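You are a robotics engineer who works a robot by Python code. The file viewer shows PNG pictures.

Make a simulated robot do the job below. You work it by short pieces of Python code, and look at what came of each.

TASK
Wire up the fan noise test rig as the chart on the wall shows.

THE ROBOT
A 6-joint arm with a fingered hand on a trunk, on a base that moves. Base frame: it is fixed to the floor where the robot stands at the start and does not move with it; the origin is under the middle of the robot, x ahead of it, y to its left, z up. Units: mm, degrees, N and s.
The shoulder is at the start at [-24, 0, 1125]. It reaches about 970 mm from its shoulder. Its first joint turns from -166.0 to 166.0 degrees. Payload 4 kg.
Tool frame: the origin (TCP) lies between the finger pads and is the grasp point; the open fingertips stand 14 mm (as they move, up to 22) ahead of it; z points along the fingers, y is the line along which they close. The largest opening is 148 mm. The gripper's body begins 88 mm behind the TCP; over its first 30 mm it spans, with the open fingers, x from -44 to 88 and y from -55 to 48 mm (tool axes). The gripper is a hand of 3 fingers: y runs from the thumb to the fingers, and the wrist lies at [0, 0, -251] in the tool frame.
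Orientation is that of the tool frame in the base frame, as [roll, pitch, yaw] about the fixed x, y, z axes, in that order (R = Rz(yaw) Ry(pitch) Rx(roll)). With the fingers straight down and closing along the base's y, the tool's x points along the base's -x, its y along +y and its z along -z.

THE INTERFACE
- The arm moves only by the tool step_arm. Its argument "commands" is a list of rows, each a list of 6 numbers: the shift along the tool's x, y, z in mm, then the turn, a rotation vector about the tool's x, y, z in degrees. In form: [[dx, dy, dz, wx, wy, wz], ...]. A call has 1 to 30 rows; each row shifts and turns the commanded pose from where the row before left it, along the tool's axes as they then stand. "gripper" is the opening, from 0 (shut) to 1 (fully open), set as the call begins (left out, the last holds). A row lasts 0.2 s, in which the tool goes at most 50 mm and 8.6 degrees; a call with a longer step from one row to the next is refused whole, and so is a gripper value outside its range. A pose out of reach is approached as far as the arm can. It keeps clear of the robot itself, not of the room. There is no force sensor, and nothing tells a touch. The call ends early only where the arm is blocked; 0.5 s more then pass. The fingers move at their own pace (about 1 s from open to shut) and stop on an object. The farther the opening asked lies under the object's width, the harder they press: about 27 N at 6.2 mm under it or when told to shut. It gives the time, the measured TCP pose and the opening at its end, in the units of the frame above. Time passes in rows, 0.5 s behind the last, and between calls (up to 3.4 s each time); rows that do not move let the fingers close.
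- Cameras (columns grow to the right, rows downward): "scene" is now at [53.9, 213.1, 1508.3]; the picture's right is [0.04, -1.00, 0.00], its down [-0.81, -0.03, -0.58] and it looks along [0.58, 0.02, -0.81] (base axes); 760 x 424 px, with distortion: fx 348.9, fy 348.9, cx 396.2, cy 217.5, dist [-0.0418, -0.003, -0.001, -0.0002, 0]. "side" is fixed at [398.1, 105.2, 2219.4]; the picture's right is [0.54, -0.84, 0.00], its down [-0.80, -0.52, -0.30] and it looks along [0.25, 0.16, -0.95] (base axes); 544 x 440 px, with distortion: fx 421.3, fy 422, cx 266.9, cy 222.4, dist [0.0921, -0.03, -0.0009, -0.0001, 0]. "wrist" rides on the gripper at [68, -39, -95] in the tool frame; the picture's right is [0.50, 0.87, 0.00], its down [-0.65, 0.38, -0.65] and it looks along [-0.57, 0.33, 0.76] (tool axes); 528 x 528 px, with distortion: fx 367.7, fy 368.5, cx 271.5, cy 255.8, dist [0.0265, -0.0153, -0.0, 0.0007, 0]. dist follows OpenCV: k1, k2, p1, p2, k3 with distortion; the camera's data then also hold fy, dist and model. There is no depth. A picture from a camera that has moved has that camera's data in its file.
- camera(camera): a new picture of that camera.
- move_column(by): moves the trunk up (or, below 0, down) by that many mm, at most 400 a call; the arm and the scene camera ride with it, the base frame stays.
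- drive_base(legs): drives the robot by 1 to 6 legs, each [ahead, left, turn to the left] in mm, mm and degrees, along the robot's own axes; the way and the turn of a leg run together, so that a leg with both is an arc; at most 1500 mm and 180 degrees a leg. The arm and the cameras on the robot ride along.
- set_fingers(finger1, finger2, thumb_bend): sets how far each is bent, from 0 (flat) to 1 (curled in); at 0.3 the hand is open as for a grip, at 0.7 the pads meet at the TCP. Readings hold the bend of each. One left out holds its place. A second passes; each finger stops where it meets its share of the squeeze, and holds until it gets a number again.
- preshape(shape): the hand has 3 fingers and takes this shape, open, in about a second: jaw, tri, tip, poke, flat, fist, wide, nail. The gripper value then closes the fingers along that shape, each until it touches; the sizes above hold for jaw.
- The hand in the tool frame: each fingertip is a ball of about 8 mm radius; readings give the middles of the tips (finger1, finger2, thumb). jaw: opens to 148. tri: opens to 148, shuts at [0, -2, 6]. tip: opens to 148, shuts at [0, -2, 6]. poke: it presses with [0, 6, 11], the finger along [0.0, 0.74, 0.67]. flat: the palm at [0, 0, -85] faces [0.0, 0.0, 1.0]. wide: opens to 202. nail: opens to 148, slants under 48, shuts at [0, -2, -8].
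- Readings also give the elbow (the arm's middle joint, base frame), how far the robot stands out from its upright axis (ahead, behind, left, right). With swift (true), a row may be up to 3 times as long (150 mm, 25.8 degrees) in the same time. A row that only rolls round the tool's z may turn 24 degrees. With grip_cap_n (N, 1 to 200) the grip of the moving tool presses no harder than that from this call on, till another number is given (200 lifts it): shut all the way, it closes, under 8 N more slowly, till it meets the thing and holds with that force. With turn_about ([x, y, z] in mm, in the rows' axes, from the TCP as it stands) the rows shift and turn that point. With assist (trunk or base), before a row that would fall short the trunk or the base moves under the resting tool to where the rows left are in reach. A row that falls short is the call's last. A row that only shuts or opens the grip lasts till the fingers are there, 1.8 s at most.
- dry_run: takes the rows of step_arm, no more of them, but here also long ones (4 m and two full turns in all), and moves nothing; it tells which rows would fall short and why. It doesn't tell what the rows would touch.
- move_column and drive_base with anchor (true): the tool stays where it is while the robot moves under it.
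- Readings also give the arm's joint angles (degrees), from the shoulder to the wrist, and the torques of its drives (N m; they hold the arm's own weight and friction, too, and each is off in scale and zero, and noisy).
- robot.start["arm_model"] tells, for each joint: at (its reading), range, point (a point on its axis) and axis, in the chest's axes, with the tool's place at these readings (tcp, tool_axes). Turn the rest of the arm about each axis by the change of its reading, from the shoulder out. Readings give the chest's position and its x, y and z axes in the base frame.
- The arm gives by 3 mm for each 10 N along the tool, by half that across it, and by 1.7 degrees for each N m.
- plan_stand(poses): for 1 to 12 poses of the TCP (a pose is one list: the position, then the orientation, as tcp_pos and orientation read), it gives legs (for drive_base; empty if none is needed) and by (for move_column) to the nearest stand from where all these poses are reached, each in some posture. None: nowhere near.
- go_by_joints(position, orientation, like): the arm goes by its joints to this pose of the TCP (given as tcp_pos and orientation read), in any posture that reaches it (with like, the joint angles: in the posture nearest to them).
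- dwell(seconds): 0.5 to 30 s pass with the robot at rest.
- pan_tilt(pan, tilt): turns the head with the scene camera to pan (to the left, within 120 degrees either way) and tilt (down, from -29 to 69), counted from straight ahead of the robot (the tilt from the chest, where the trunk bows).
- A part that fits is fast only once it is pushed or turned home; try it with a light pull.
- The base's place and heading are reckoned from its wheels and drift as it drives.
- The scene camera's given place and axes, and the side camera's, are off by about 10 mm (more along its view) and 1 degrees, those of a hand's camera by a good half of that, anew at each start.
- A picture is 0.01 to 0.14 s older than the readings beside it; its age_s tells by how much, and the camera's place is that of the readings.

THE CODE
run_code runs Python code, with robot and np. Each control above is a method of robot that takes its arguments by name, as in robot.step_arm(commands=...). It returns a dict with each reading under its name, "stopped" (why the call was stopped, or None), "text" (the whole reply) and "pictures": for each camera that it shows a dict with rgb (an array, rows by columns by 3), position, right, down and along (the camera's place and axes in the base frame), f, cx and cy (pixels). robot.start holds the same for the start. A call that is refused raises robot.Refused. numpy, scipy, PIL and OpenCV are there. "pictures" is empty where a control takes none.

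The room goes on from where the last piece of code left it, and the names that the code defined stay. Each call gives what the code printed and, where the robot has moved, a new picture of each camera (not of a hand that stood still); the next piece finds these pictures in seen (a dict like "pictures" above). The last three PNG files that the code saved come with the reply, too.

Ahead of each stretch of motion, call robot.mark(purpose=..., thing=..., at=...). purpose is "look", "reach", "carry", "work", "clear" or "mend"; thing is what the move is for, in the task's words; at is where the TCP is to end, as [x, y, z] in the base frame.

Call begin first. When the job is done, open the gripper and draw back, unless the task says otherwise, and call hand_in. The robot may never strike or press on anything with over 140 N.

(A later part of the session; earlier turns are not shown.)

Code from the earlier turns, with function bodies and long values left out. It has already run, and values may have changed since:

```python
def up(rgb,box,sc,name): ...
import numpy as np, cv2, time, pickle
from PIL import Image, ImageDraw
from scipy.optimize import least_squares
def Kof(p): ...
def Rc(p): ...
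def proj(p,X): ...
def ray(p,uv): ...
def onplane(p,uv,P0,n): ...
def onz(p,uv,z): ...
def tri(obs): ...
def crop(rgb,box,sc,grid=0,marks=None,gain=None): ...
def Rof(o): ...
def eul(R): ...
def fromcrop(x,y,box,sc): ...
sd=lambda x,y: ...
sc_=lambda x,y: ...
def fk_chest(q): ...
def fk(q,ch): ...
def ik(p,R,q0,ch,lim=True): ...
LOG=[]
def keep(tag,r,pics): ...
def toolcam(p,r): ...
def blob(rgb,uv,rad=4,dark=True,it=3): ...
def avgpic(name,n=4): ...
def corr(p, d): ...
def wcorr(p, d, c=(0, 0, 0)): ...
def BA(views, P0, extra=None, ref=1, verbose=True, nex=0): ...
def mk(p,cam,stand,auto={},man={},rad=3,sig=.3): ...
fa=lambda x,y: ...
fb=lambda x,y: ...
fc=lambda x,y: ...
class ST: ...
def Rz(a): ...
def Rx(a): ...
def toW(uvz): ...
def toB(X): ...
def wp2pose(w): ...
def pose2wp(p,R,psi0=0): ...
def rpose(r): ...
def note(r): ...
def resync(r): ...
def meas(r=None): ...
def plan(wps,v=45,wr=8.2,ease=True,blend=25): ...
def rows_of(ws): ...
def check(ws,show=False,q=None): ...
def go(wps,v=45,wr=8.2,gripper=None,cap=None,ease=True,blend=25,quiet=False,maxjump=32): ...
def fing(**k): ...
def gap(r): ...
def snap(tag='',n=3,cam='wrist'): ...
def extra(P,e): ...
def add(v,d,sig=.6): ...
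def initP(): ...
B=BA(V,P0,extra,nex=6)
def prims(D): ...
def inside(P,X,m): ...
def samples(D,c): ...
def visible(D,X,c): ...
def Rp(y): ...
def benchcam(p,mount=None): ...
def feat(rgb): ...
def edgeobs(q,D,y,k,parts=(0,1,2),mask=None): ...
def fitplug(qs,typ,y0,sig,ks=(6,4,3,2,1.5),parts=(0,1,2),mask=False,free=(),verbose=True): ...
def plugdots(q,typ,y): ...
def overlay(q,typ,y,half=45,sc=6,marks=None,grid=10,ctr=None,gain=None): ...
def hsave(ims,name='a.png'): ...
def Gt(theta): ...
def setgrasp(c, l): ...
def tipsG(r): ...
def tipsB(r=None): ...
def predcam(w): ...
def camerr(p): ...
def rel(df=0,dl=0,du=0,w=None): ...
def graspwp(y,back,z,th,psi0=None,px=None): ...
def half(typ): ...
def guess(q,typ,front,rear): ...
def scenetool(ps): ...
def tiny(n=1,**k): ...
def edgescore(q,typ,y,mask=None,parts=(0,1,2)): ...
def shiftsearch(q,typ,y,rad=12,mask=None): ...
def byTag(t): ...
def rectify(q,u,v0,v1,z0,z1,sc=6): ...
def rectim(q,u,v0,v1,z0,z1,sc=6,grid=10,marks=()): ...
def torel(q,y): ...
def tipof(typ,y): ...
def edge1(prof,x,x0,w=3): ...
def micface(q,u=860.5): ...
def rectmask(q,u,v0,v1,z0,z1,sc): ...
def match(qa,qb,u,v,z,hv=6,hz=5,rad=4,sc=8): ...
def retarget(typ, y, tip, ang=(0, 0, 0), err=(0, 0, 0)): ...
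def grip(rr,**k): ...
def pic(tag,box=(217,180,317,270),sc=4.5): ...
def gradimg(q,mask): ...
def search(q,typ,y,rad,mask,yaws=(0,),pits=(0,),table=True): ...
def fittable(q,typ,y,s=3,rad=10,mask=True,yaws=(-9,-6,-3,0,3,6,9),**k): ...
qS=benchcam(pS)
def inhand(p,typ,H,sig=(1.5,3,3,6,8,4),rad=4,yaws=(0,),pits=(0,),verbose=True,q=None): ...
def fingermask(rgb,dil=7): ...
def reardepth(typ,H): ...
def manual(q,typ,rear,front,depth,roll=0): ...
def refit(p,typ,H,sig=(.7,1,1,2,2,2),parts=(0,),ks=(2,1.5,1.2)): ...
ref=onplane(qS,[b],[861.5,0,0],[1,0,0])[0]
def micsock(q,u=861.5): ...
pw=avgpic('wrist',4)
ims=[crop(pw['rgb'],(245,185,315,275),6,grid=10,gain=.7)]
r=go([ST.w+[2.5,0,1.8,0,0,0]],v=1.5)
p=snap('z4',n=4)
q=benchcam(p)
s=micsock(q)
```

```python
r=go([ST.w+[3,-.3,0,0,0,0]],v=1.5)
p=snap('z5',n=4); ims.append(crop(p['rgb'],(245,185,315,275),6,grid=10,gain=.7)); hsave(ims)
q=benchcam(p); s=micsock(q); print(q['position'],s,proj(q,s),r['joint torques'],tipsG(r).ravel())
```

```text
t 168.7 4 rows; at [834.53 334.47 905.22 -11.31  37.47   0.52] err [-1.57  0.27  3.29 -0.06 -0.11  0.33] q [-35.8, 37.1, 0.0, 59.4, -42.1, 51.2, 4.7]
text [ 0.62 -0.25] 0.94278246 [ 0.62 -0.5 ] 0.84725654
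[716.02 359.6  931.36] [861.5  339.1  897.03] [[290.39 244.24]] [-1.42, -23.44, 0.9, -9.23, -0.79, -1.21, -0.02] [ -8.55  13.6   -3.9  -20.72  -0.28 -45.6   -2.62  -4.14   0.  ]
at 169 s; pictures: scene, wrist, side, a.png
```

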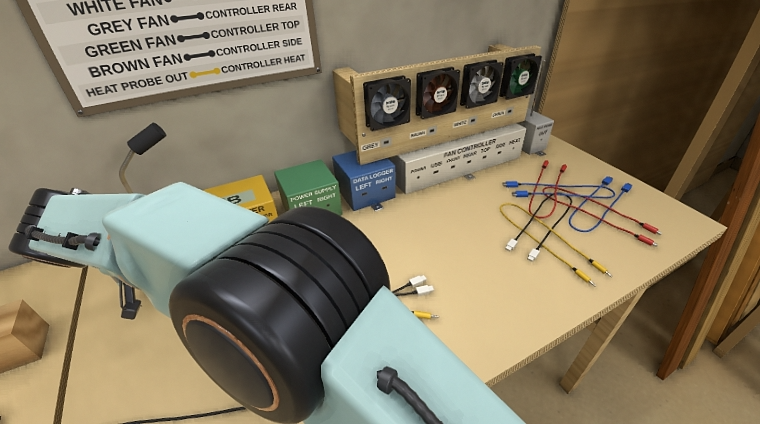

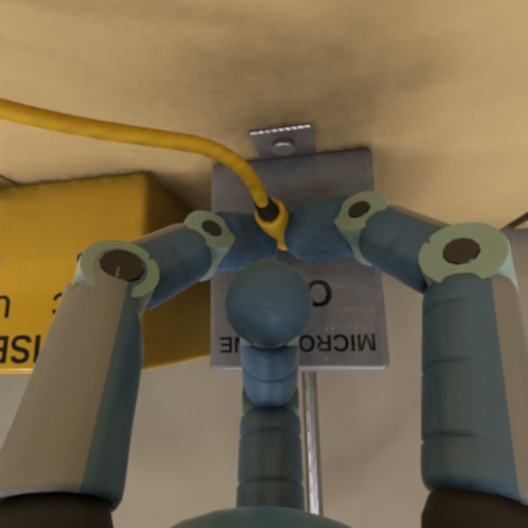

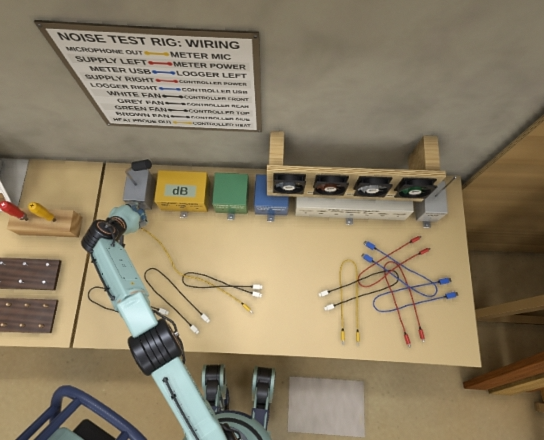

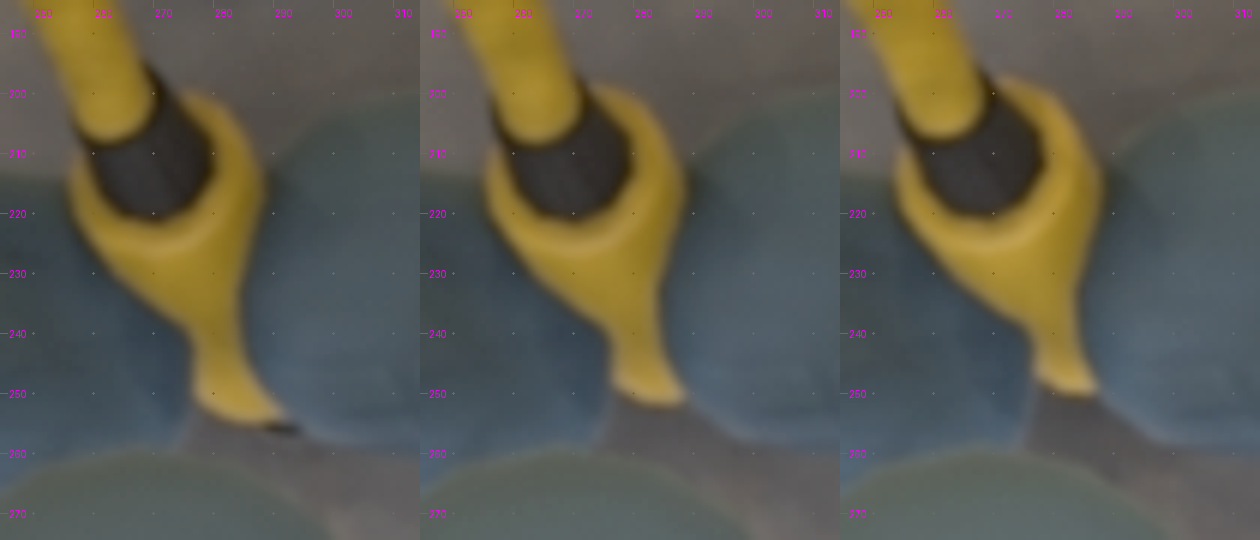

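```python
r=go([ST.w+[-1,0,-1.2,0,0,0]],v=1.5,cap=14)
r=fing(finger1=0.82)
p=snap('z6',n=4); ims.append(crop(p['rgb'],(245,185,315,275),6,grid=10,gain=.7)); hsave(ims[-3:])
q=benchcam(p); s=micsock(q); print(q['position'],s,proj(q,s),r['joint torques'],tipsG(r).ravel())
```

```text
t 169.4 3 rows; at [833.53 334.47 904.02 -11.31  37.47   0.52] err [0.21 0.   2.87 0.1  0.02 0.34] q [-35.8, 37.2, 0.0, 59.5, -42.3, 51.0, 4.9]
bend [0.69, 1.0, 0.69] tips [ -8.04  13.88  -1.1  -20.72  -0.28 -45.6   -2.62  -4.14   0.  ] gap 2.8 
text [-0.5  -1.12] 0.94725883 [-0.5  -1.25] 0.82956314
[716.79 358.56 929.87] [861.5  337.98 896.23] [[290.12 245.8 ]] [-0.58, -21.94, 0.82, -7.44, -0.59, -0.63, 0.0] [ -8.04  13.88  -1.1  -20.72  -0.28 -45.6   -2.62  -4.14   0.  ]
at 170 s; pictures: scene, wrist, side, a.png
```

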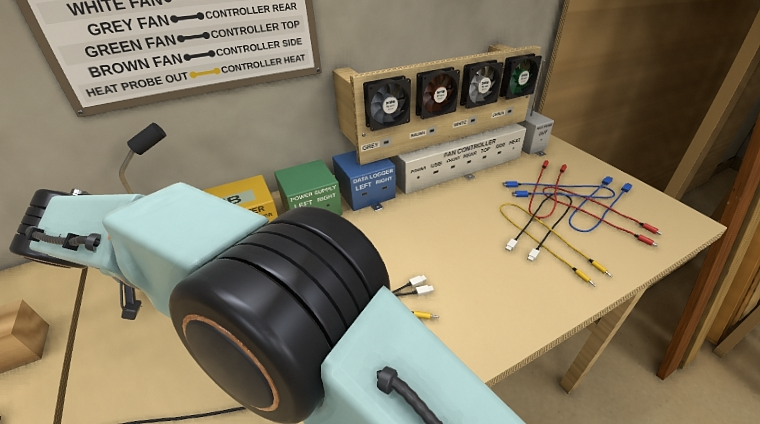

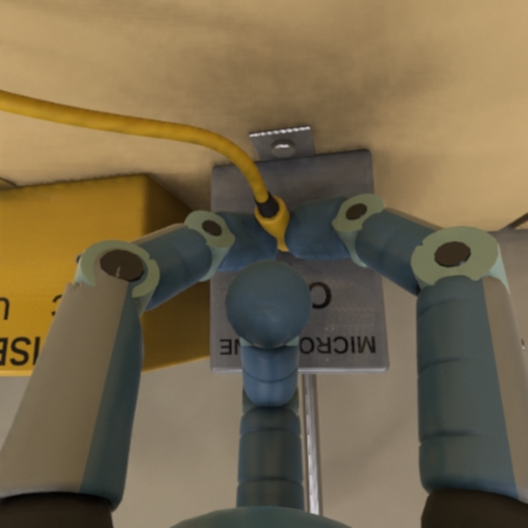

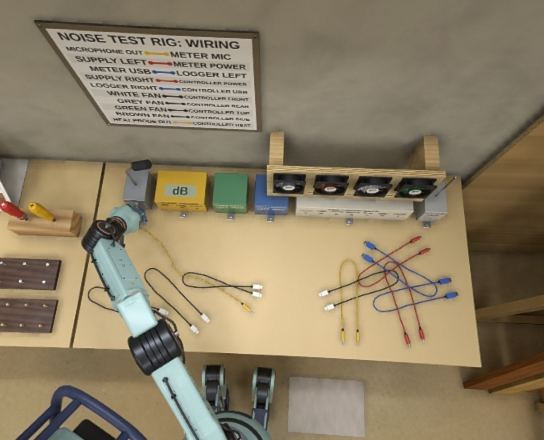

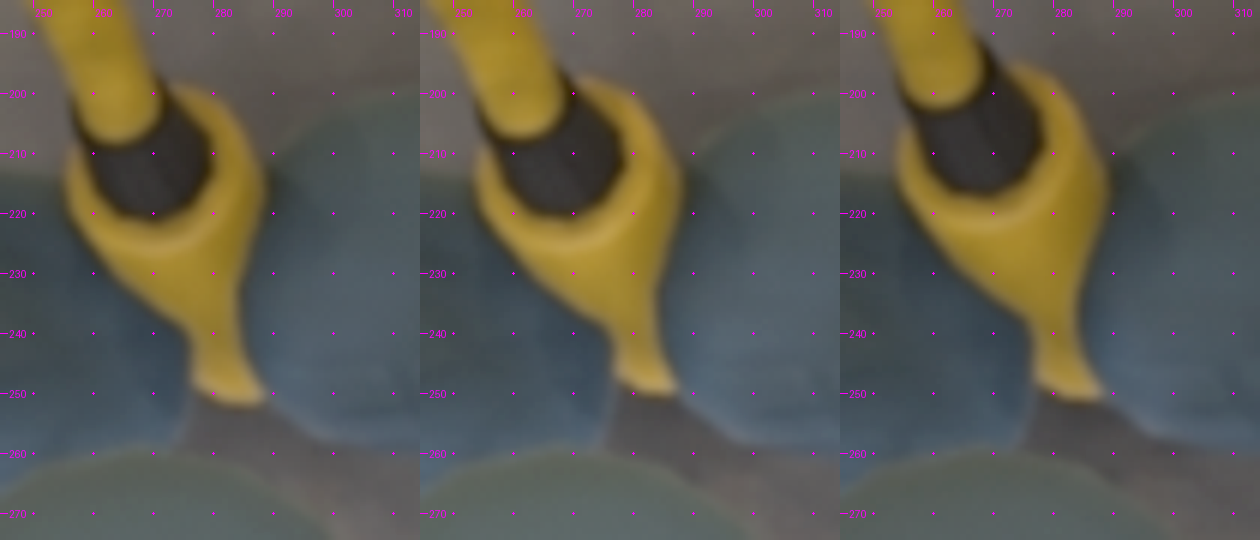

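```python
from scipy.ndimage import map_coordinates, gaussian_filter
def yel(rgb):
    f=rgb.astype(float); return (f[...,0]+f[...,1])/2-f[...,2]
def radial(img,c,angs,r0,r1):
    out=[]
    for a in angs:
        rr=np.arange(r0,r1,.1); e=np.array([np.cos(np.radians(a)),np.sin(np.radians(a))]); P=c+rr[:,None]*e
        v=map_coordinates(img,[P[:,1],P[:,0]],order=3); g=-np.gradient(gaussian_filter(v,3)); j=g.argmax(); out.append(np.r_[P[j],g[j]])
    return np.array(out)
ims=[]
for t,c in [('z1',(271.5,223)),('z2',(272,219.5)),('z3',(272.5,215.7)),('z4',(271.7,215)),('z5',(271.5,214)),('z6',(272,211.5))]:
    p=byTag(t)['pics']['wrist']; Y=yel(p['rgb']); c=np.array(c,float)
    angs=np.r_[np.arange(165,205,5),np.arange(-80,-10,5)]
    for it in range(2):
        E=radial(Y,c,angs,13,20); f=lambda x:np.hypot(E[:,0]-x[0],E[:,1]-x[1])-x[2]
        s=least_squares(f,np.r_[c,16],loss='soft_l1',f_scale=.3); c=s.x[:2]
    print(t,s.x,np.abs(s.fun).mean().round(2),'depth(R=5)',367.7*5/s.x[2],benchcam(p)['position'])
    ims.append(crop(p['rgb'],(250,188,298,262),6,marks=E[:,:2],gain=.7))
hsave(ims)
```

```text
z1 [272.5  222.29  15.12] 0.14 depth(R=5) 121.56756286355046 [705.06 357.42 932.14]
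z2 [271.93 218.77  15.13] 0.11 depth(R=5) 121.51350201789492 [709.13 358.58 928.43]
z3 [271.39 214.08  15.16] 0.08 depth(R=5) 121.2366612583811 [712.95 358.17 928.37]
z4 [271.05 213.61  15.34] 0.08 depth(R=5) 119.84087610848752 [713.61 359.67 930.36]
z5 [269.56 212.9   15.59] 0.13 depth(R=5) 117.90346599924497 [716.02 359.6  931.36]
z6 [269.66 209.85  15.53] 0.08 depth(R=5) 118.37998254705136 [716.79 358.56 929.87]
at 170 s; pictures: a.png
```

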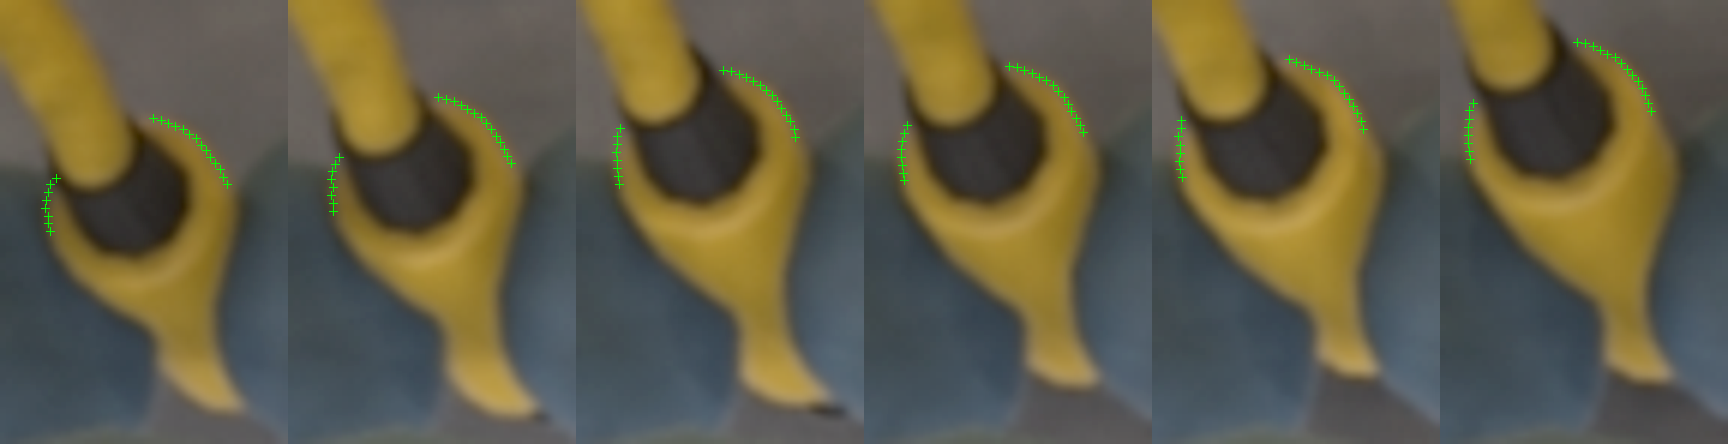

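```python
def rearfit(p,c,angs=np.r_[np.arange(165,205,5),np.arange(-80,-10,5)],rr=(13,20)):
    Y=yel(p['rgb']); c=np.array(c,float)
    for it in range(2):
        E=radial(Y,c,angs,*rr); f=lambda x:np.hypot(E[:,0]-x[0],E[:,1]-x[1])-x[2]
        s=least_squares(f,np.r_[c,16],loss='soft_l1',f_scale=.3); c=s.x[:2]
    return s.x
ims=[];sc_=1.015
for t,c,fc in [('z1',(271.5,223),(288,244)),('z2',(272,219.5),(288,244)),('z3',(272.5,215.7),(287,242.5)),('z4',(271.7,215),(286,239.5)),('z5',(271.5,214),(285,237.5)),('z6',(272,211.5),(285,238.5))]:
    p=byTag(t)['pics']['wrist']; q=benchcam(p); x=rearfit(p,c); R_=4.62*sc_; dep=367.7*R_/x[2]; rf=367.7*R_/(dep+27.3*sc_)
    Y=yel(p['rgb']); E=radial(Y,np.array(fc),np.arange(90,126,5),9,16)
    s=least_squares(lambda z:np.hypot(E[:,0]-z[0],E[:,1]-z[1])-rf,fc,loss='soft_l1',f_scale=.3)
    a,ca=match(qS,q,861.5,363,936.5,7,5); b_,cb=match(qS,q,861.5,349,917.7,5,6.5); sk=np.r_[861.5,ref[1:]+(b_-[349,917.7])*.6+(a-[363,936.5])*.4]
    d=ray(q,[x[:2],s.x]); A=q['position']+d[0]*dep/(d[0]@q['along']); w=A-q['position']; L=28.3*sc_
    b=d[1]@w; tt=b+np.sqrt(b*b-w@w+L*L); F=q['position']+d[1]*tt; e=(F-A)/L
    print(t,'frontpx',s.x,'rear',A-sk,'front',F-sk,'tip',F+e*12.7*sc_-sk,'yaw %.1f pitch %.1f'%(np.degrees(np.arctan2(e[1],e[0])),np.degrees(np.arcsin(e[2]))),'c %.2f %.2f'%(ca,cb))
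    ims.append(crop(p['rgb'],(270,232,300,262),10,marks=np.r_[E[:,:2],[s.x],proj(q,sk)],gain=.7))
hsave(ims)
```

```text
z1 frontpx [289.19 243.84] rear [-48.62  -0.89   1.77] front [-19.91  -0.07   2.23] tip [-7.03  0.3   2.44] yaw 1.6 pitch 0.9 c 0.96 0.99
z2 frontpx [287.8  244.37] rear [-44.82  -0.58  -2.19] front [-16.15  -0.12  -0.44] tip [-3.28  0.08  0.35] yaw 0.9 pitch 3.5 c 0.95 0.92
z3 frontpx [286.79 242.4 ] rear [-41.65  -0.42  -3.34] front [-13.02  -0.21  -0.99] tip [-0.18 -0.12  0.07] yaw 0.4 pitch 4.7 c 0.95 0.89
z4 frontpx [285.51 239.26] rear [-42.31   0.47  -1.37] front [-13.61   0.17  -0.22] tip [-0.73  0.04  0.3 ] yaw -0.6 pitch 2.3 c 0.94 0.85
z5 frontpx [285.7  237.63] rear [-41.69  -0.1   -0.23] front [-12.97   0.14   0.4 ] tip [-0.08  0.26  0.69] yaw 0.5 pitch 1.3 c 0.94 0.85
z6 frontpx [285.97 238.46] rear [-40.7   -0.06  -2.05] front [-12.04   0.24  -0.13] tip [0.82 0.37 0.74] yaw 0.6 pitch 3.8 c 0.95 0.83
at 170 s; pictures: a.png
```

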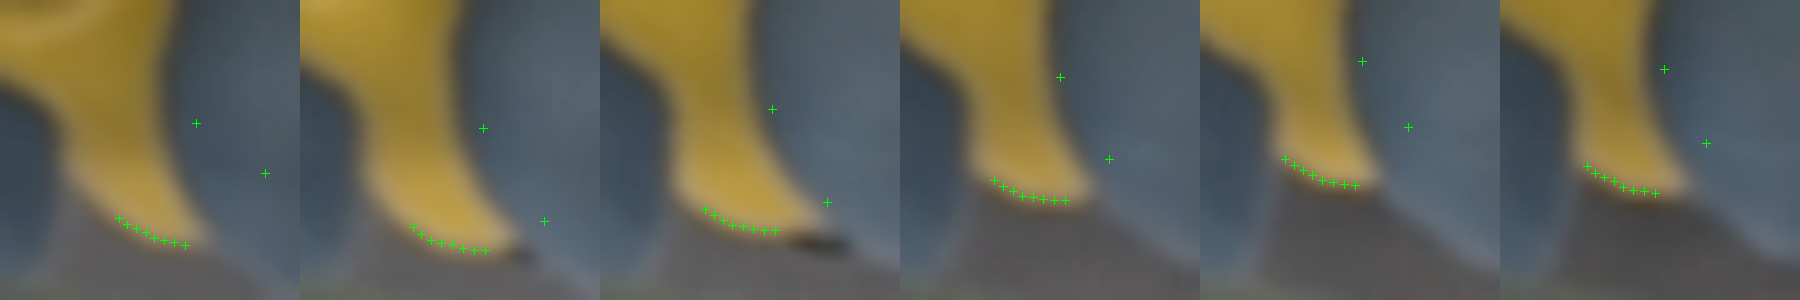

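```python
def jack(p,c,fc,sock,sc_=1.015,show=True):
    q=benchcam(p); x=rearfit(p,c); R_=4.62*sc_; dep=367.7*R_/x[2]; rf=367.7*R_/(dep+27.3*sc_)
    Y=yel(p['rgb']); fc=np.array(fc,float)
    for _ in range(2):
        E=radial(Y,fc,np.arange(90,126,5),8,17)
        s=least_squares(lambda z:np.hypot(E[:,0]-z[0],E[:,1]-z[1])-rf,fc,loss='soft_l1',f_scale=.3); fc=s.x
    sk=sock(q)
    d=ray(q,[x[:2],s.x]); A=q['position']+d[0]*dep/(d[0]@q['along']); w=A-q['position']; L=28.3*sc_
    b=d[1]@w; tt=b+np.sqrt(b*b-w@w+L*L); F=q['position']+d[1]*tt; e=(F-A)/L
    print('cam',q['position']-sk,'rearpx',x,'frontpx',s.x,'\n rear',A-sk,'front',F-sk,'tip',F+e*12.7*sc_-sk,'yaw %.1f pitch %.1f'%(np.degrees(np.arctan2(e[1],e[0])),np.degrees(np.arcsin(e[2]))))
    ims.append(crop(p['rgb'],(245,180,315,270),6,marks=np.r_[E[:,:2],[s.x],[x[:2]],proj(q,sk)],gain=.7,grid=10))
    return x,s.x
ims=[]
r=go([ST.w+[.5,-.2,1.3,0,0,0],ST.w+[4,-.3,1.5,0,0,0]],v=1.5,blend=0)
p=snap('z7',n=4); jack(p,(269.6,211),(286,237),micsock); hsave(ims); print(r['joint torques'],tipsG(r).ravel())
```

```text
t 171.7 5 rows; at [837.53 334.17 905.52 -11.31  37.47   0.52] err [-0.59  0.4   3.12 -0.01 -0.25  0.32] q [-35.6, 37.7, 0.0, 58.1, -41.7, 51.5, 3.9]
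text [ 0.12 -0.5 ] 0.9334106 [ 0.   -0.62] 0.78250545
cam [-142.06   20.77   35.02] rearpx [266.49 203.71  16.02] frontpx [284.16 233.32] 
 rear [-41.79  -0.11  -1.38] front [-13.11   0.31   0.16] tip [-0.24  0.51  0.86] yaw 0.9 pitch 3.1
[0.07, -22.61, 0.89, -9.02, -0.89, -1.04, -0.06] [ -8.24  12.73  -1.   -20.72  -0.28 -45.6   -2.78  -5.21  -0.4 ]
at 172 s; pictures: scene, wrist, side, a.png
```

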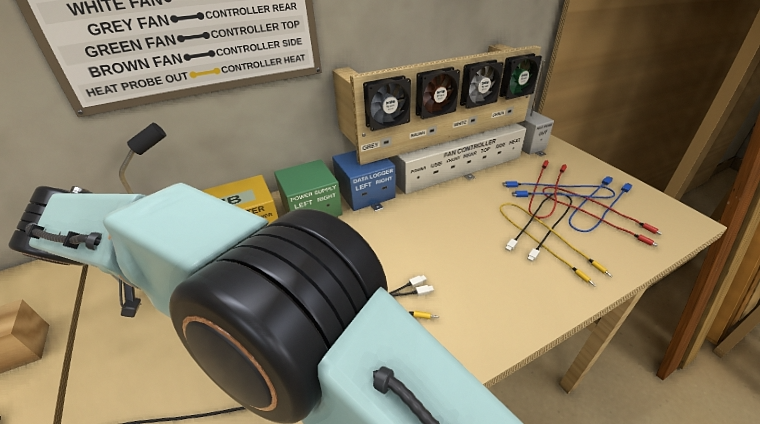

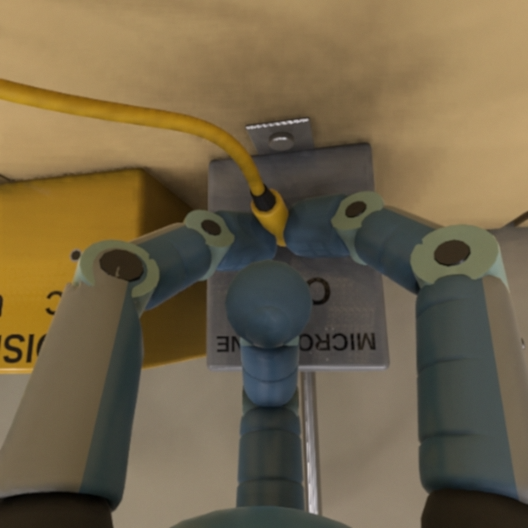

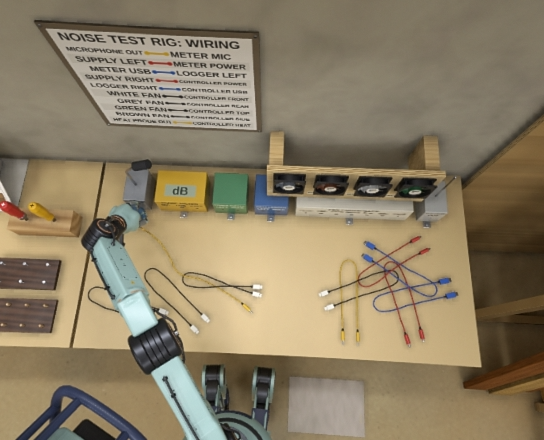

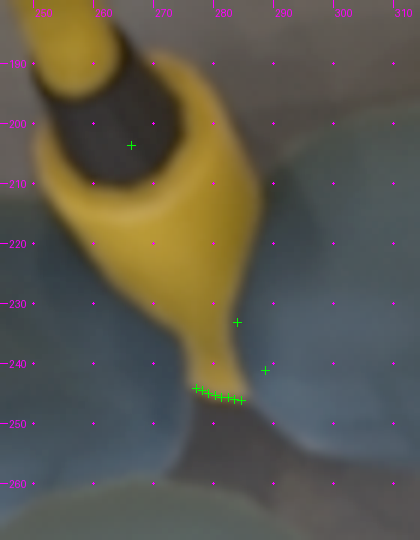

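```python
robot.mark(purpose='mend',thing='yellow plug in MICROPHONE OUT: grip anew',at=ST.p.tolist())
r=fing(finger1=0.58,thumb_bend=0.56)
p=snap('z8',n=4); crop(p['rgb'],(170,130,390,320),5,grid=10,gain=.7).save('a.png'); print(r['joint torques'],tipsB(r))
```

```text
bend [0.58, 1.0, 0.59] tips [-16.28  26.6    5.4  -20.72  -0.28 -45.6  -12.69 -21.77   0.9 ] gap 32.7 
[-2.44, -23.74, 0.79, -8.02, -0.26, -0.49, -0.03] [[842.56 360.44 889.98]
 [803.34 340.52 927.51]
 [833.18 312.93 895.29]]
at 173 s; pictures: scene, wrist, side, a.png
```

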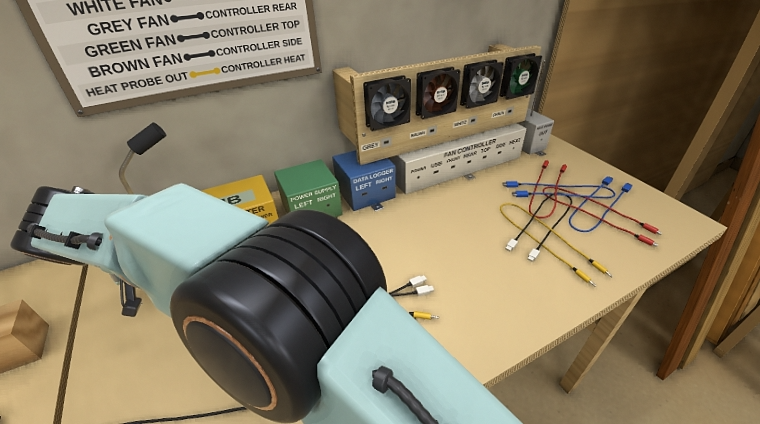

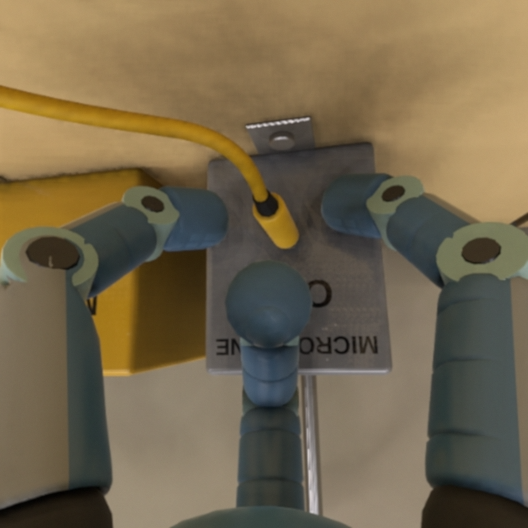

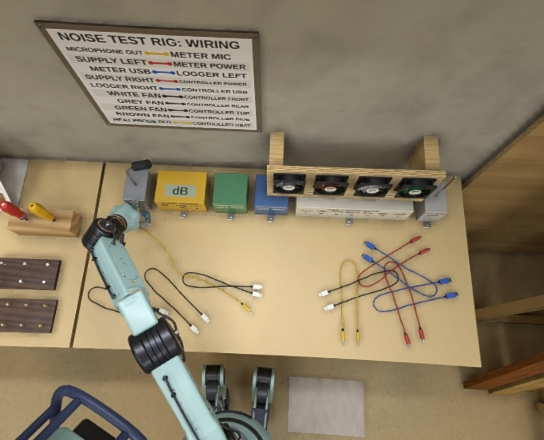

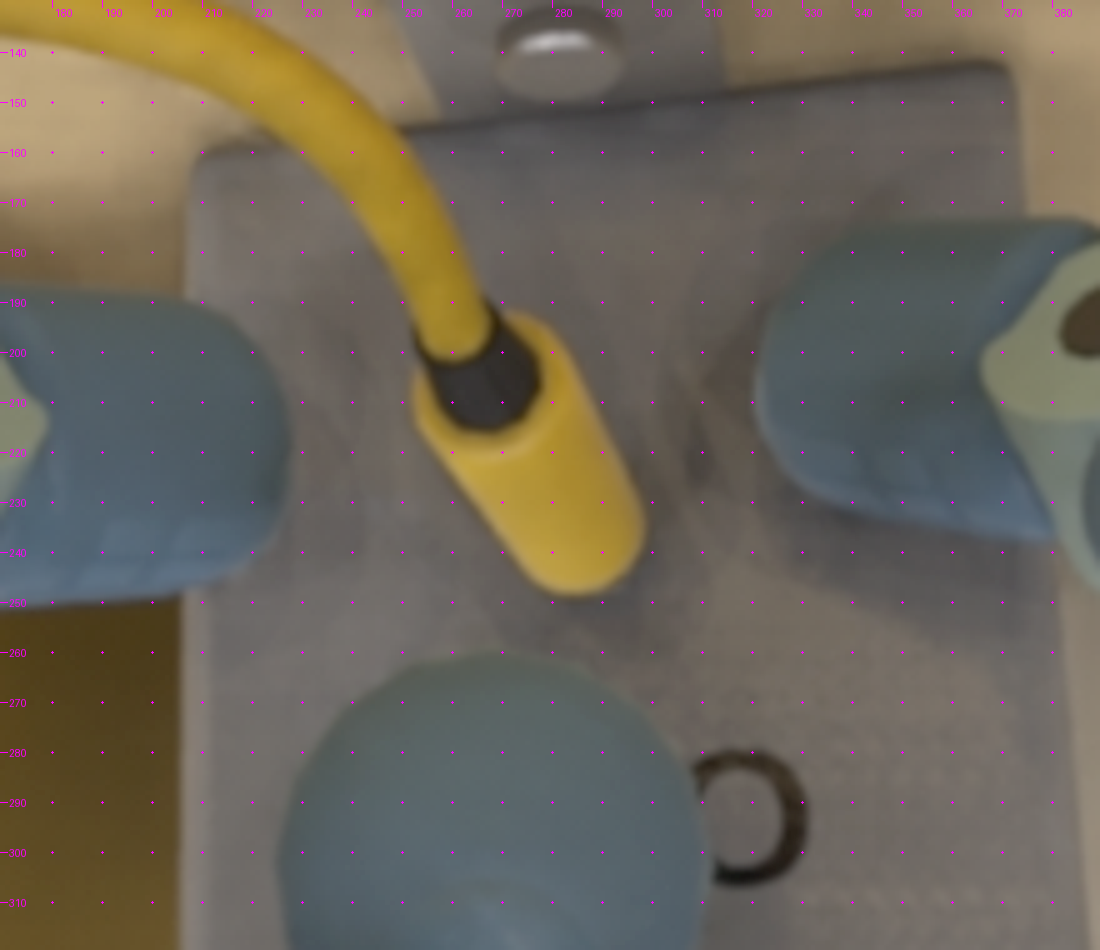

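```python
p=byTag('z8')['pics']['wrist']; q=benchcam(p); Y=yel(p['rgb'])
x=rearfit(p,(267,208),np.r_[np.arange(150,205,5),np.arange(-80,-25,5)]); print('rear',x)
fc=np.array([285.5,235.])
for _ in range(2):
    E=radial(Y,fc,np.arange(-15,140,5),8,17); s=least_squares(lambda z:np.hypot(E[:,0]-z[0],E[:,1]-z[1])-z[2],np.r_[fc,13],loss='soft_l1',f_scale=.3); fc=s.x[:2]
print('front',s.x)
sk=micsock(q); print(q['position'],sk,proj(q,sk))
for name,c in(('rear',x),('front',s.x)):
    d=ray(q,c[:2])[0]; X=onplane(q,c[:2],[0,0,sk[2]],[0,0,1])[0]; X2=onplane(q,c[:2],[0,sk[1],0],[0,1,0])[0]
    print(name,X-sk,X2-sk,'R',c[2]/367.7*((X-q['position'])@q['along']),c[2]/367.7*((X2-q['position'])@q['along']))
print(proj(q,sk+np.c_[np.arange(0,-50,-5),np.zeros(10),np.zeros(10)]))
```

```text
rear [268.15 207.55  16.22]
front [284.47 234.41  13.49]
text [-0.38  0.12] 0.910911 [-0.38  0.  ] 0.78482413
[721.75 358.28 931.05] [861.5  338.1  897.48] [[289.15 242.52]]
rear [-43.42   0.67   0.  ] [-40.12   0.    -1.15] R 4.543798429937288 4.699044253537454
front [-12.93   0.27   0.  ] [-11.22   0.    -0.45] R 4.856333395971635 4.921705159778441
[[289.15 242.52]
 [287.17 239.58]
 [285.05 236.42]
 [282.78 233.03]
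 [280.33 229.38]
 [277.69 225.44]
 [274.83 221.18]
 [271.72 216.54]
 [268.33 211.48]
 [264.61 205.94]]
at 173 s; pictures: none, as the robot has not moved
```

```python
r=ST.r; pm,Rm=rpose(r); T=toB(np.array(r['fingertips'])@Rm.T+pm); print(T, proj(q,T), (T-q['position'])@q['along'])
def blu(rgb):
    f=rgb.astype(float); return (f[...,2]+f[...,1])/2-f[...,0]
Bm=blu(p['rgb']); mk=[]
for c,angs in [((200,217),np.arange(-65,70,6)),((348,205),np.arange(115,250,6)),((267,302),np.arange(-170,-10,6))]:
    c=np.array(c,float); rr=(20,34) if c[1]<250 else (35,48)
    for _ in range(3):
        E=radial(Bm,c,angs,*rr); s=least_squares(lambda z:np.hypot(E[:,0]-z[0],E[:,1]-z[1])-z[2],np.r_[c,27],loss='soft_l1',f_scale=.3); c=s.x[:2]
    print(s.x,np.abs(s.fun).mean(),'depth if R8',367.7*8/s.x[2]); mk+=list(E[:,:2])+[c]
crop(p['rgb'],(130,150,410,350),4,grid=10,gain=.7,marks=mk+list(proj(q,T))).save('a.png')
print(ST.mount, B['mount'])
```

```text
[[843.95 361.51 891.93]
 [804.65 341.3  929.23]
 [834.59 313.96 896.9 ]] [[349.27 210.2 ]
 [269.86 321.92]
 [205.98 227.74]] [124.68  83.31 123.65]
[197.8  219.51  30.56] 0.5897715121266643 depth if R8 96.24855295213082
[351.6  204.41  30.14] 0.7154768848584794 depth if R8 97.60691512701058
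[268.71 304.02  43.04] 0.4892641925117239 depth if R8 68.34607542499313
[ 0.94 -4.98 -8.97 -0.3   0.09  0.49] {'wrist': array([ 0.94, -4.98, -8.97, -0.3 ,  0.09,  0.49]), 'scene': array([ 8.41, -4.63,  3.81,  0.36, -0.19,  0.2 ]), 'side': array([-9.34, -2.72, -4.09, -0.05,  0.03,  0.2 ])}
at 173 s; pictures: a.png
```

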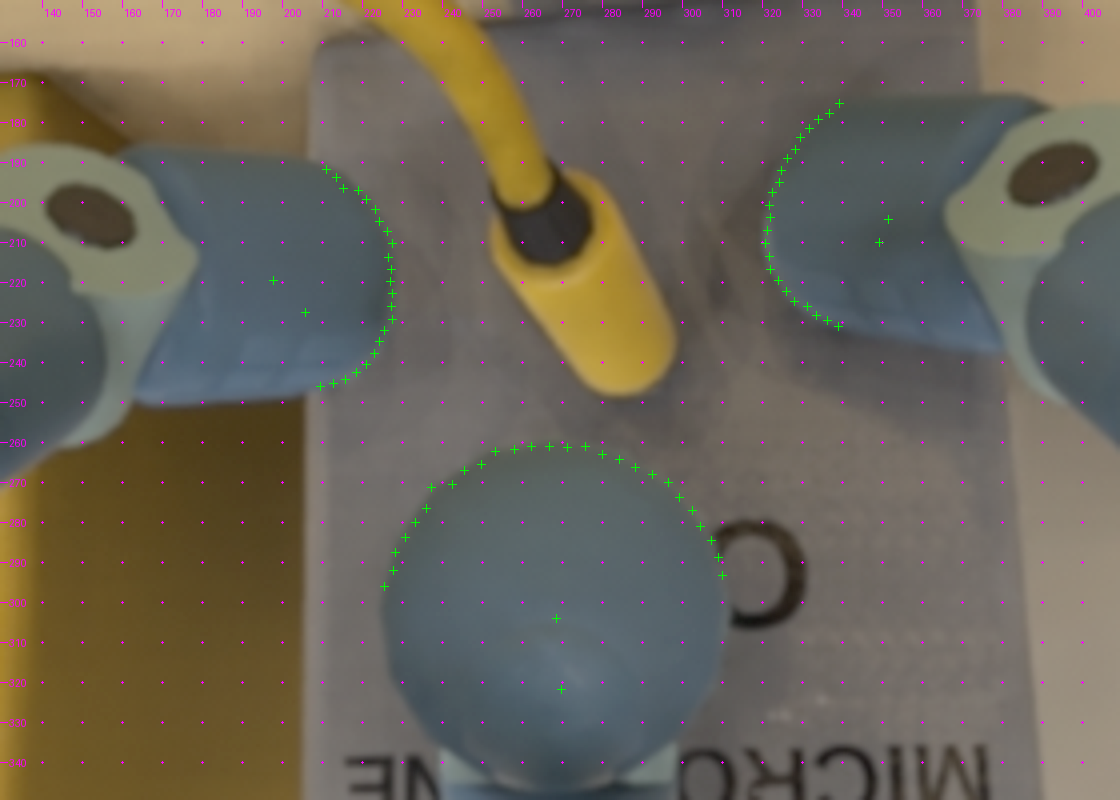

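```python
ce=camerr(p); print('camerr',ce)
setgrasp([-6.5,0,3],[-.3,22,6]); print(ST.w)
w=np.array([820-6.5+.5,338.1,897.5+2.2,0,37,0]); w[:3]-=[0.5,.5,1.5]
robot.mark(purpose='reach',thing='yellow plug in MICROPHONE OUT',at=wp2pose(w)[0].tolist())
print(w)
r=go([w],v=12,wr=6,cap=6)
p=snap('z9',n=2); q=benchcam(p); pm,Rm=rpose(r); T=toB(np.array(r['fingertips'])@Rm.T+pm); print(T,camerr(p))
crop(p['rgb'],(130,130,410,350),4,grid=10,gain=.7,marks=list(proj(q,T))+list(proj(q,[[861.5,338.1,897.5],[820,338.1,897.5],[813.5,338.1,897.5]]))).save('a.png')
```

```text
camerr [ 2.2  -0.42  2.18]
[843.51 333.05 897.59 -20.11  38.47 -12.  ]
[813.5 337.6 898.2   0.   37.    0. ]
t 174.7 6 rows; at [813.5 337.6 898.2   0.   37.    0. ] err [ 0.92  1.02  2.37 -0.06  0.34 -0.08] q [-29.3, 25.9, 0.0, 79.8, -17.1, 24.1, -25.8]
[[804.21 366.17 898.26]
 [774.68 325.84 929.23]
 [809.26 317.22 899.13]] [2.77 0.46 1.74]
at 175 s; pictures: scene, wrist, side, a.png
```

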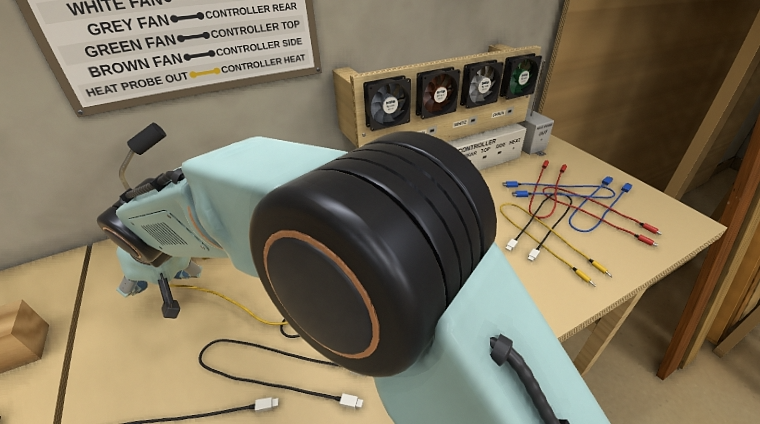

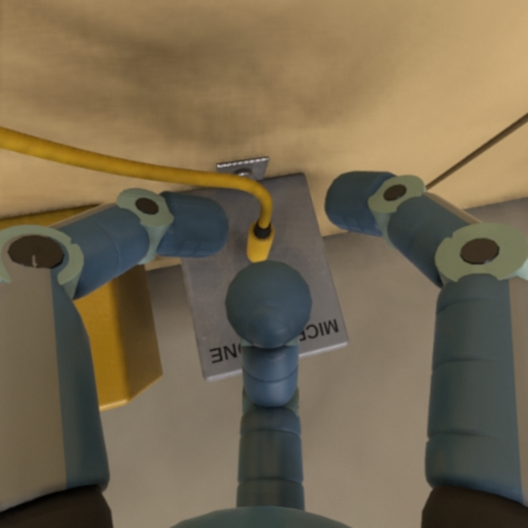

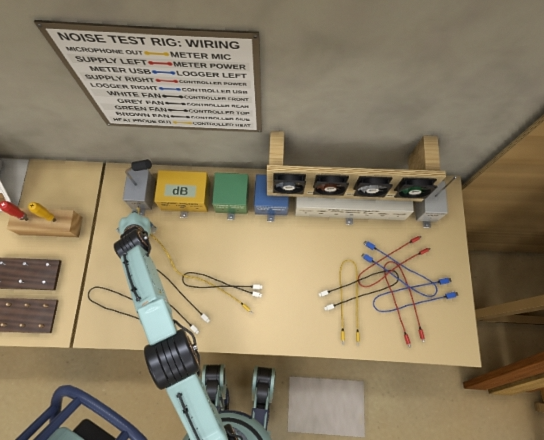

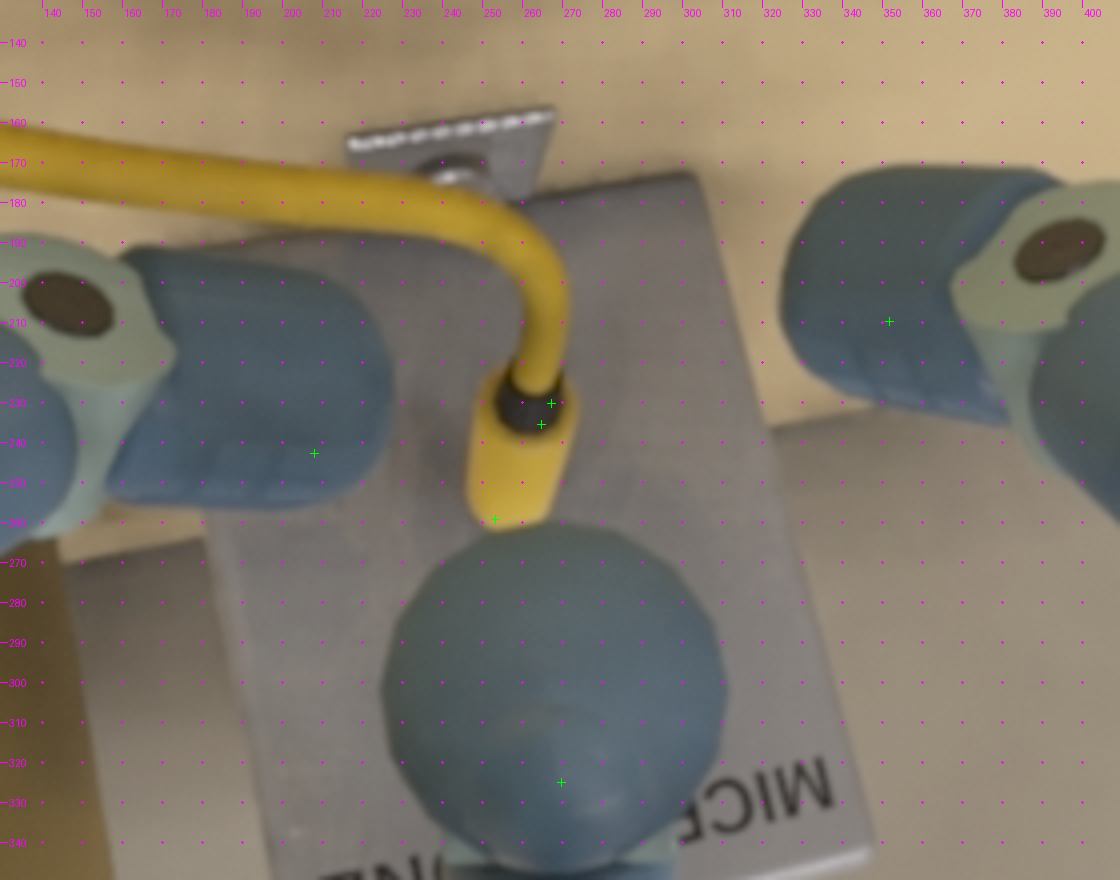

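```python
r=fing(finger1=0.74,thumb_bend=0.70)
p=snap('z10',n=2); q=benchcam(p); pm,Rm=rpose(r); T=toB(np.array(r['fingertips'])@Rm.T+pm); print(T,camerr(p),r['joint torques'])
crop(p['rgb'],(180,160,360,300),6,grid=10,gain=.7,marks=list(proj(q,T))).save('a.png')
```

```text
bend [0.62, 1.0, 0.65] tips [-10.47  19.67   7.5  -20.72  -0.28 -45.6   -7.39 -13.4    1.3 ] gap 17.8 
[[810.95 358.97 898.78]
 [774.64 325.97 929.03]
 [814.66 325.39 898.25]] [2.74 0.6  1.64] [-1.72, -20.84, 0.61, -7.75, 0.06, -0.84, -0.05]
at 176 s; pictures: scene, wrist, side, a.png
```

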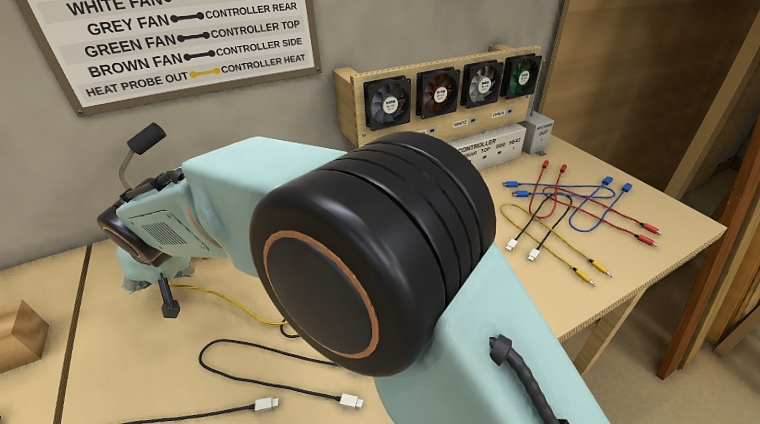

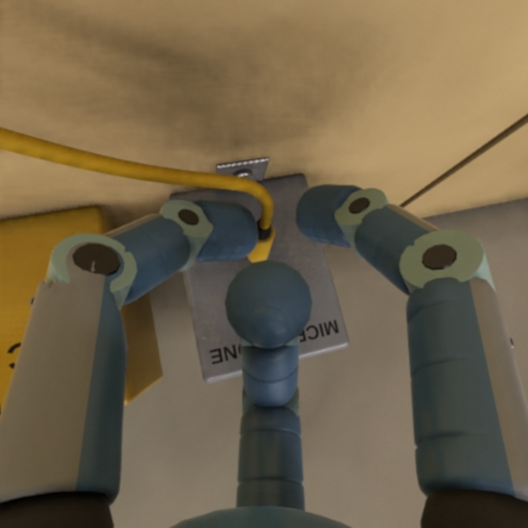

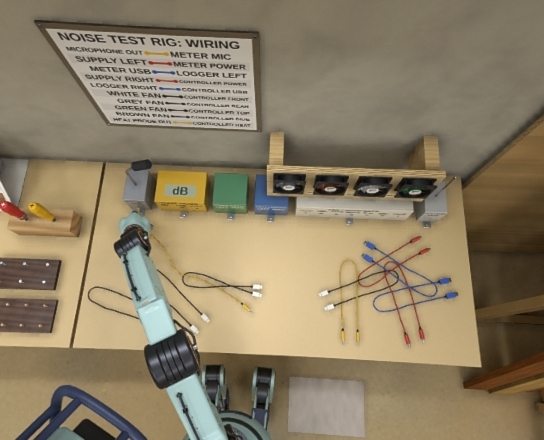

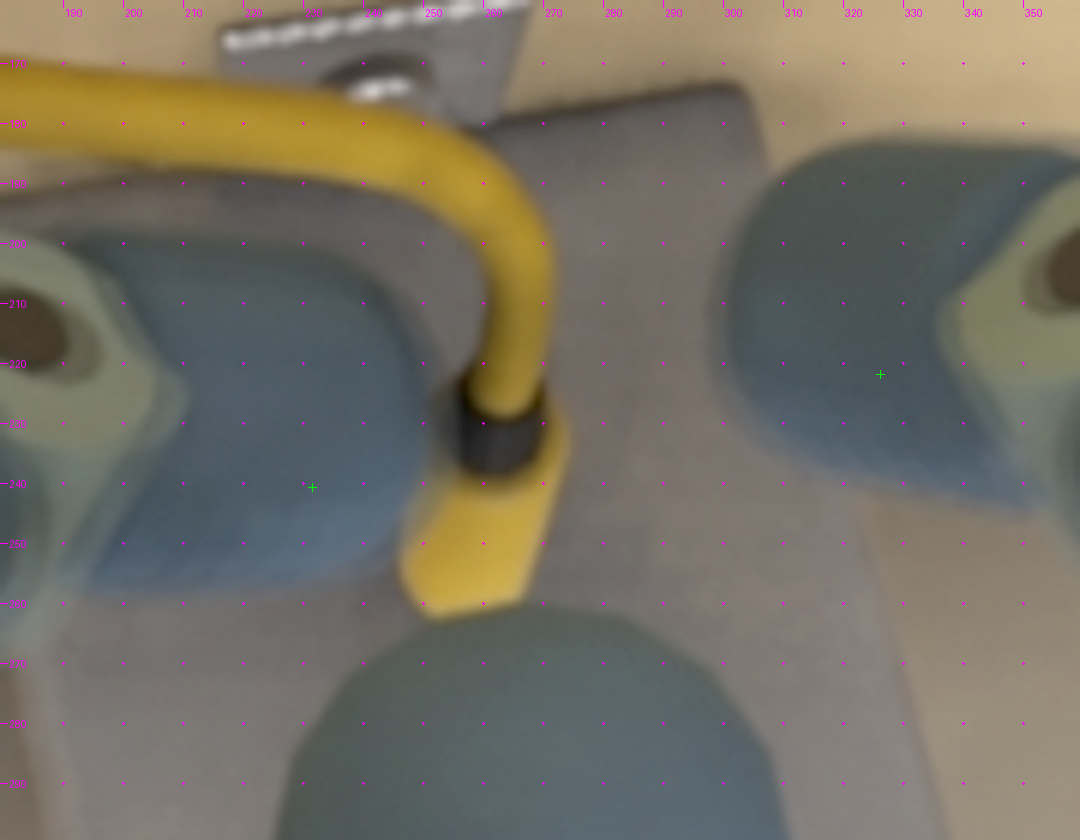

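```python
def look(tag,n=2,cam='wrist'):
    rs=[robot.camera(camera=cam) for _ in range(n)]; r=rs[-1]
    if 'fingertips' in r: note(r)
    p=dict(r['pictures'][cam]); p['rgb']=np.clip(np.mean([x['pictures'][cam]['rgb'].astype(float) for x in rs],0)+.5,0,255).astype(np.uint8)
    keep(tag,ST.r,{cam:p}); LOG[-1].update(w=ST.w.copy(),cmd=(ST.p.copy(),ST.R.copy()),stand=ST.stand); return p,r
p,r=look('z11'); print(r.keys(),r['text'])
crop(p['rgb'],(180,160,360,300),6,grid=10,gain=.7).save('a.png')
```

```text
dict_keys(['stopped', 'text', 'taken', 'pictures']) taken
at 177 s; pictures: a.png
```

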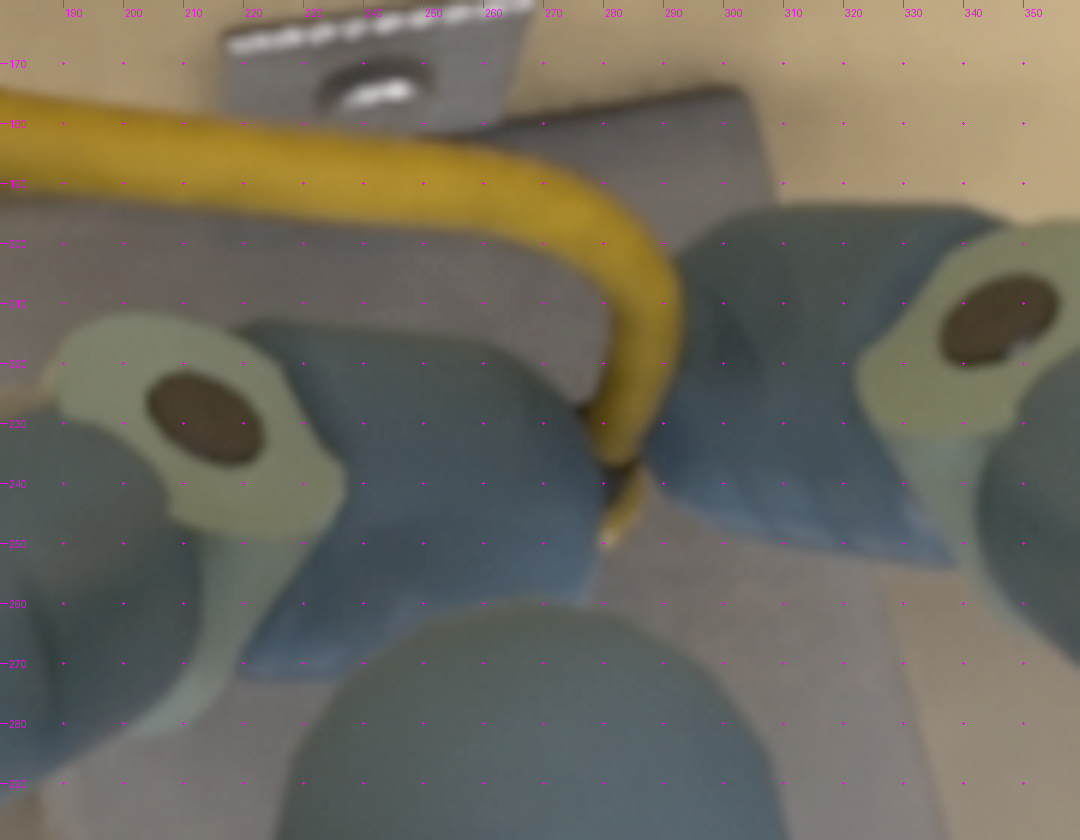

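```python
robot.mark(purpose='work',thing='yellow plug into MICROPHONE OUT',at=wp2pose(ST.w+[15,-4.5,0,0,0,0])[0].tolist())
r=go([ST.w+[.5,-4.3,0,0,0,0],ST.w+[6,-4.5,0.3,0,0,0]],v=2.5,blend=0)
p,_=look('z12'); q=benchcam(p); pm,Rm=rpose(r); T=toB(np.array(r['fingertips'])@Rm.T+pm); print(T,tipsG(r),camerr(p),r['joint torques'])
crop(p['rgb'],(180,160,360,300),6,grid=10,gain=.7,marks=list(proj(q,[[861.5,337.1,896.5],[848,337.1,896.5],[820,337.1,896.5]]))).save('a.png')
```

```text
t 178.6 6 rows; at [819.5 333.1 898.5   0.   37.    0. ] err [-1.1   0.13  1.78 -0.02  0.22  0.1 ] q [-28.6, 26.1, 0.0, 79.2, -15.4, 24.5, -27.7]
[[817.04 349.4  899.74]
 [778.73 320.33 928.98]
 [820.76 329.99 906.17]] [[ -8.15  15.68   6.9 ]
 [-20.72  -0.28 -45.6 ]
 [ -1.03  -2.18  -1.  ]] [-0.52 -0.26  1.04] [-0.3, -21.33, 0.64, -10.92, -0.17, -2.29, -0.1]
at 179 s; pictures: scene, wrist, side, a.png
```

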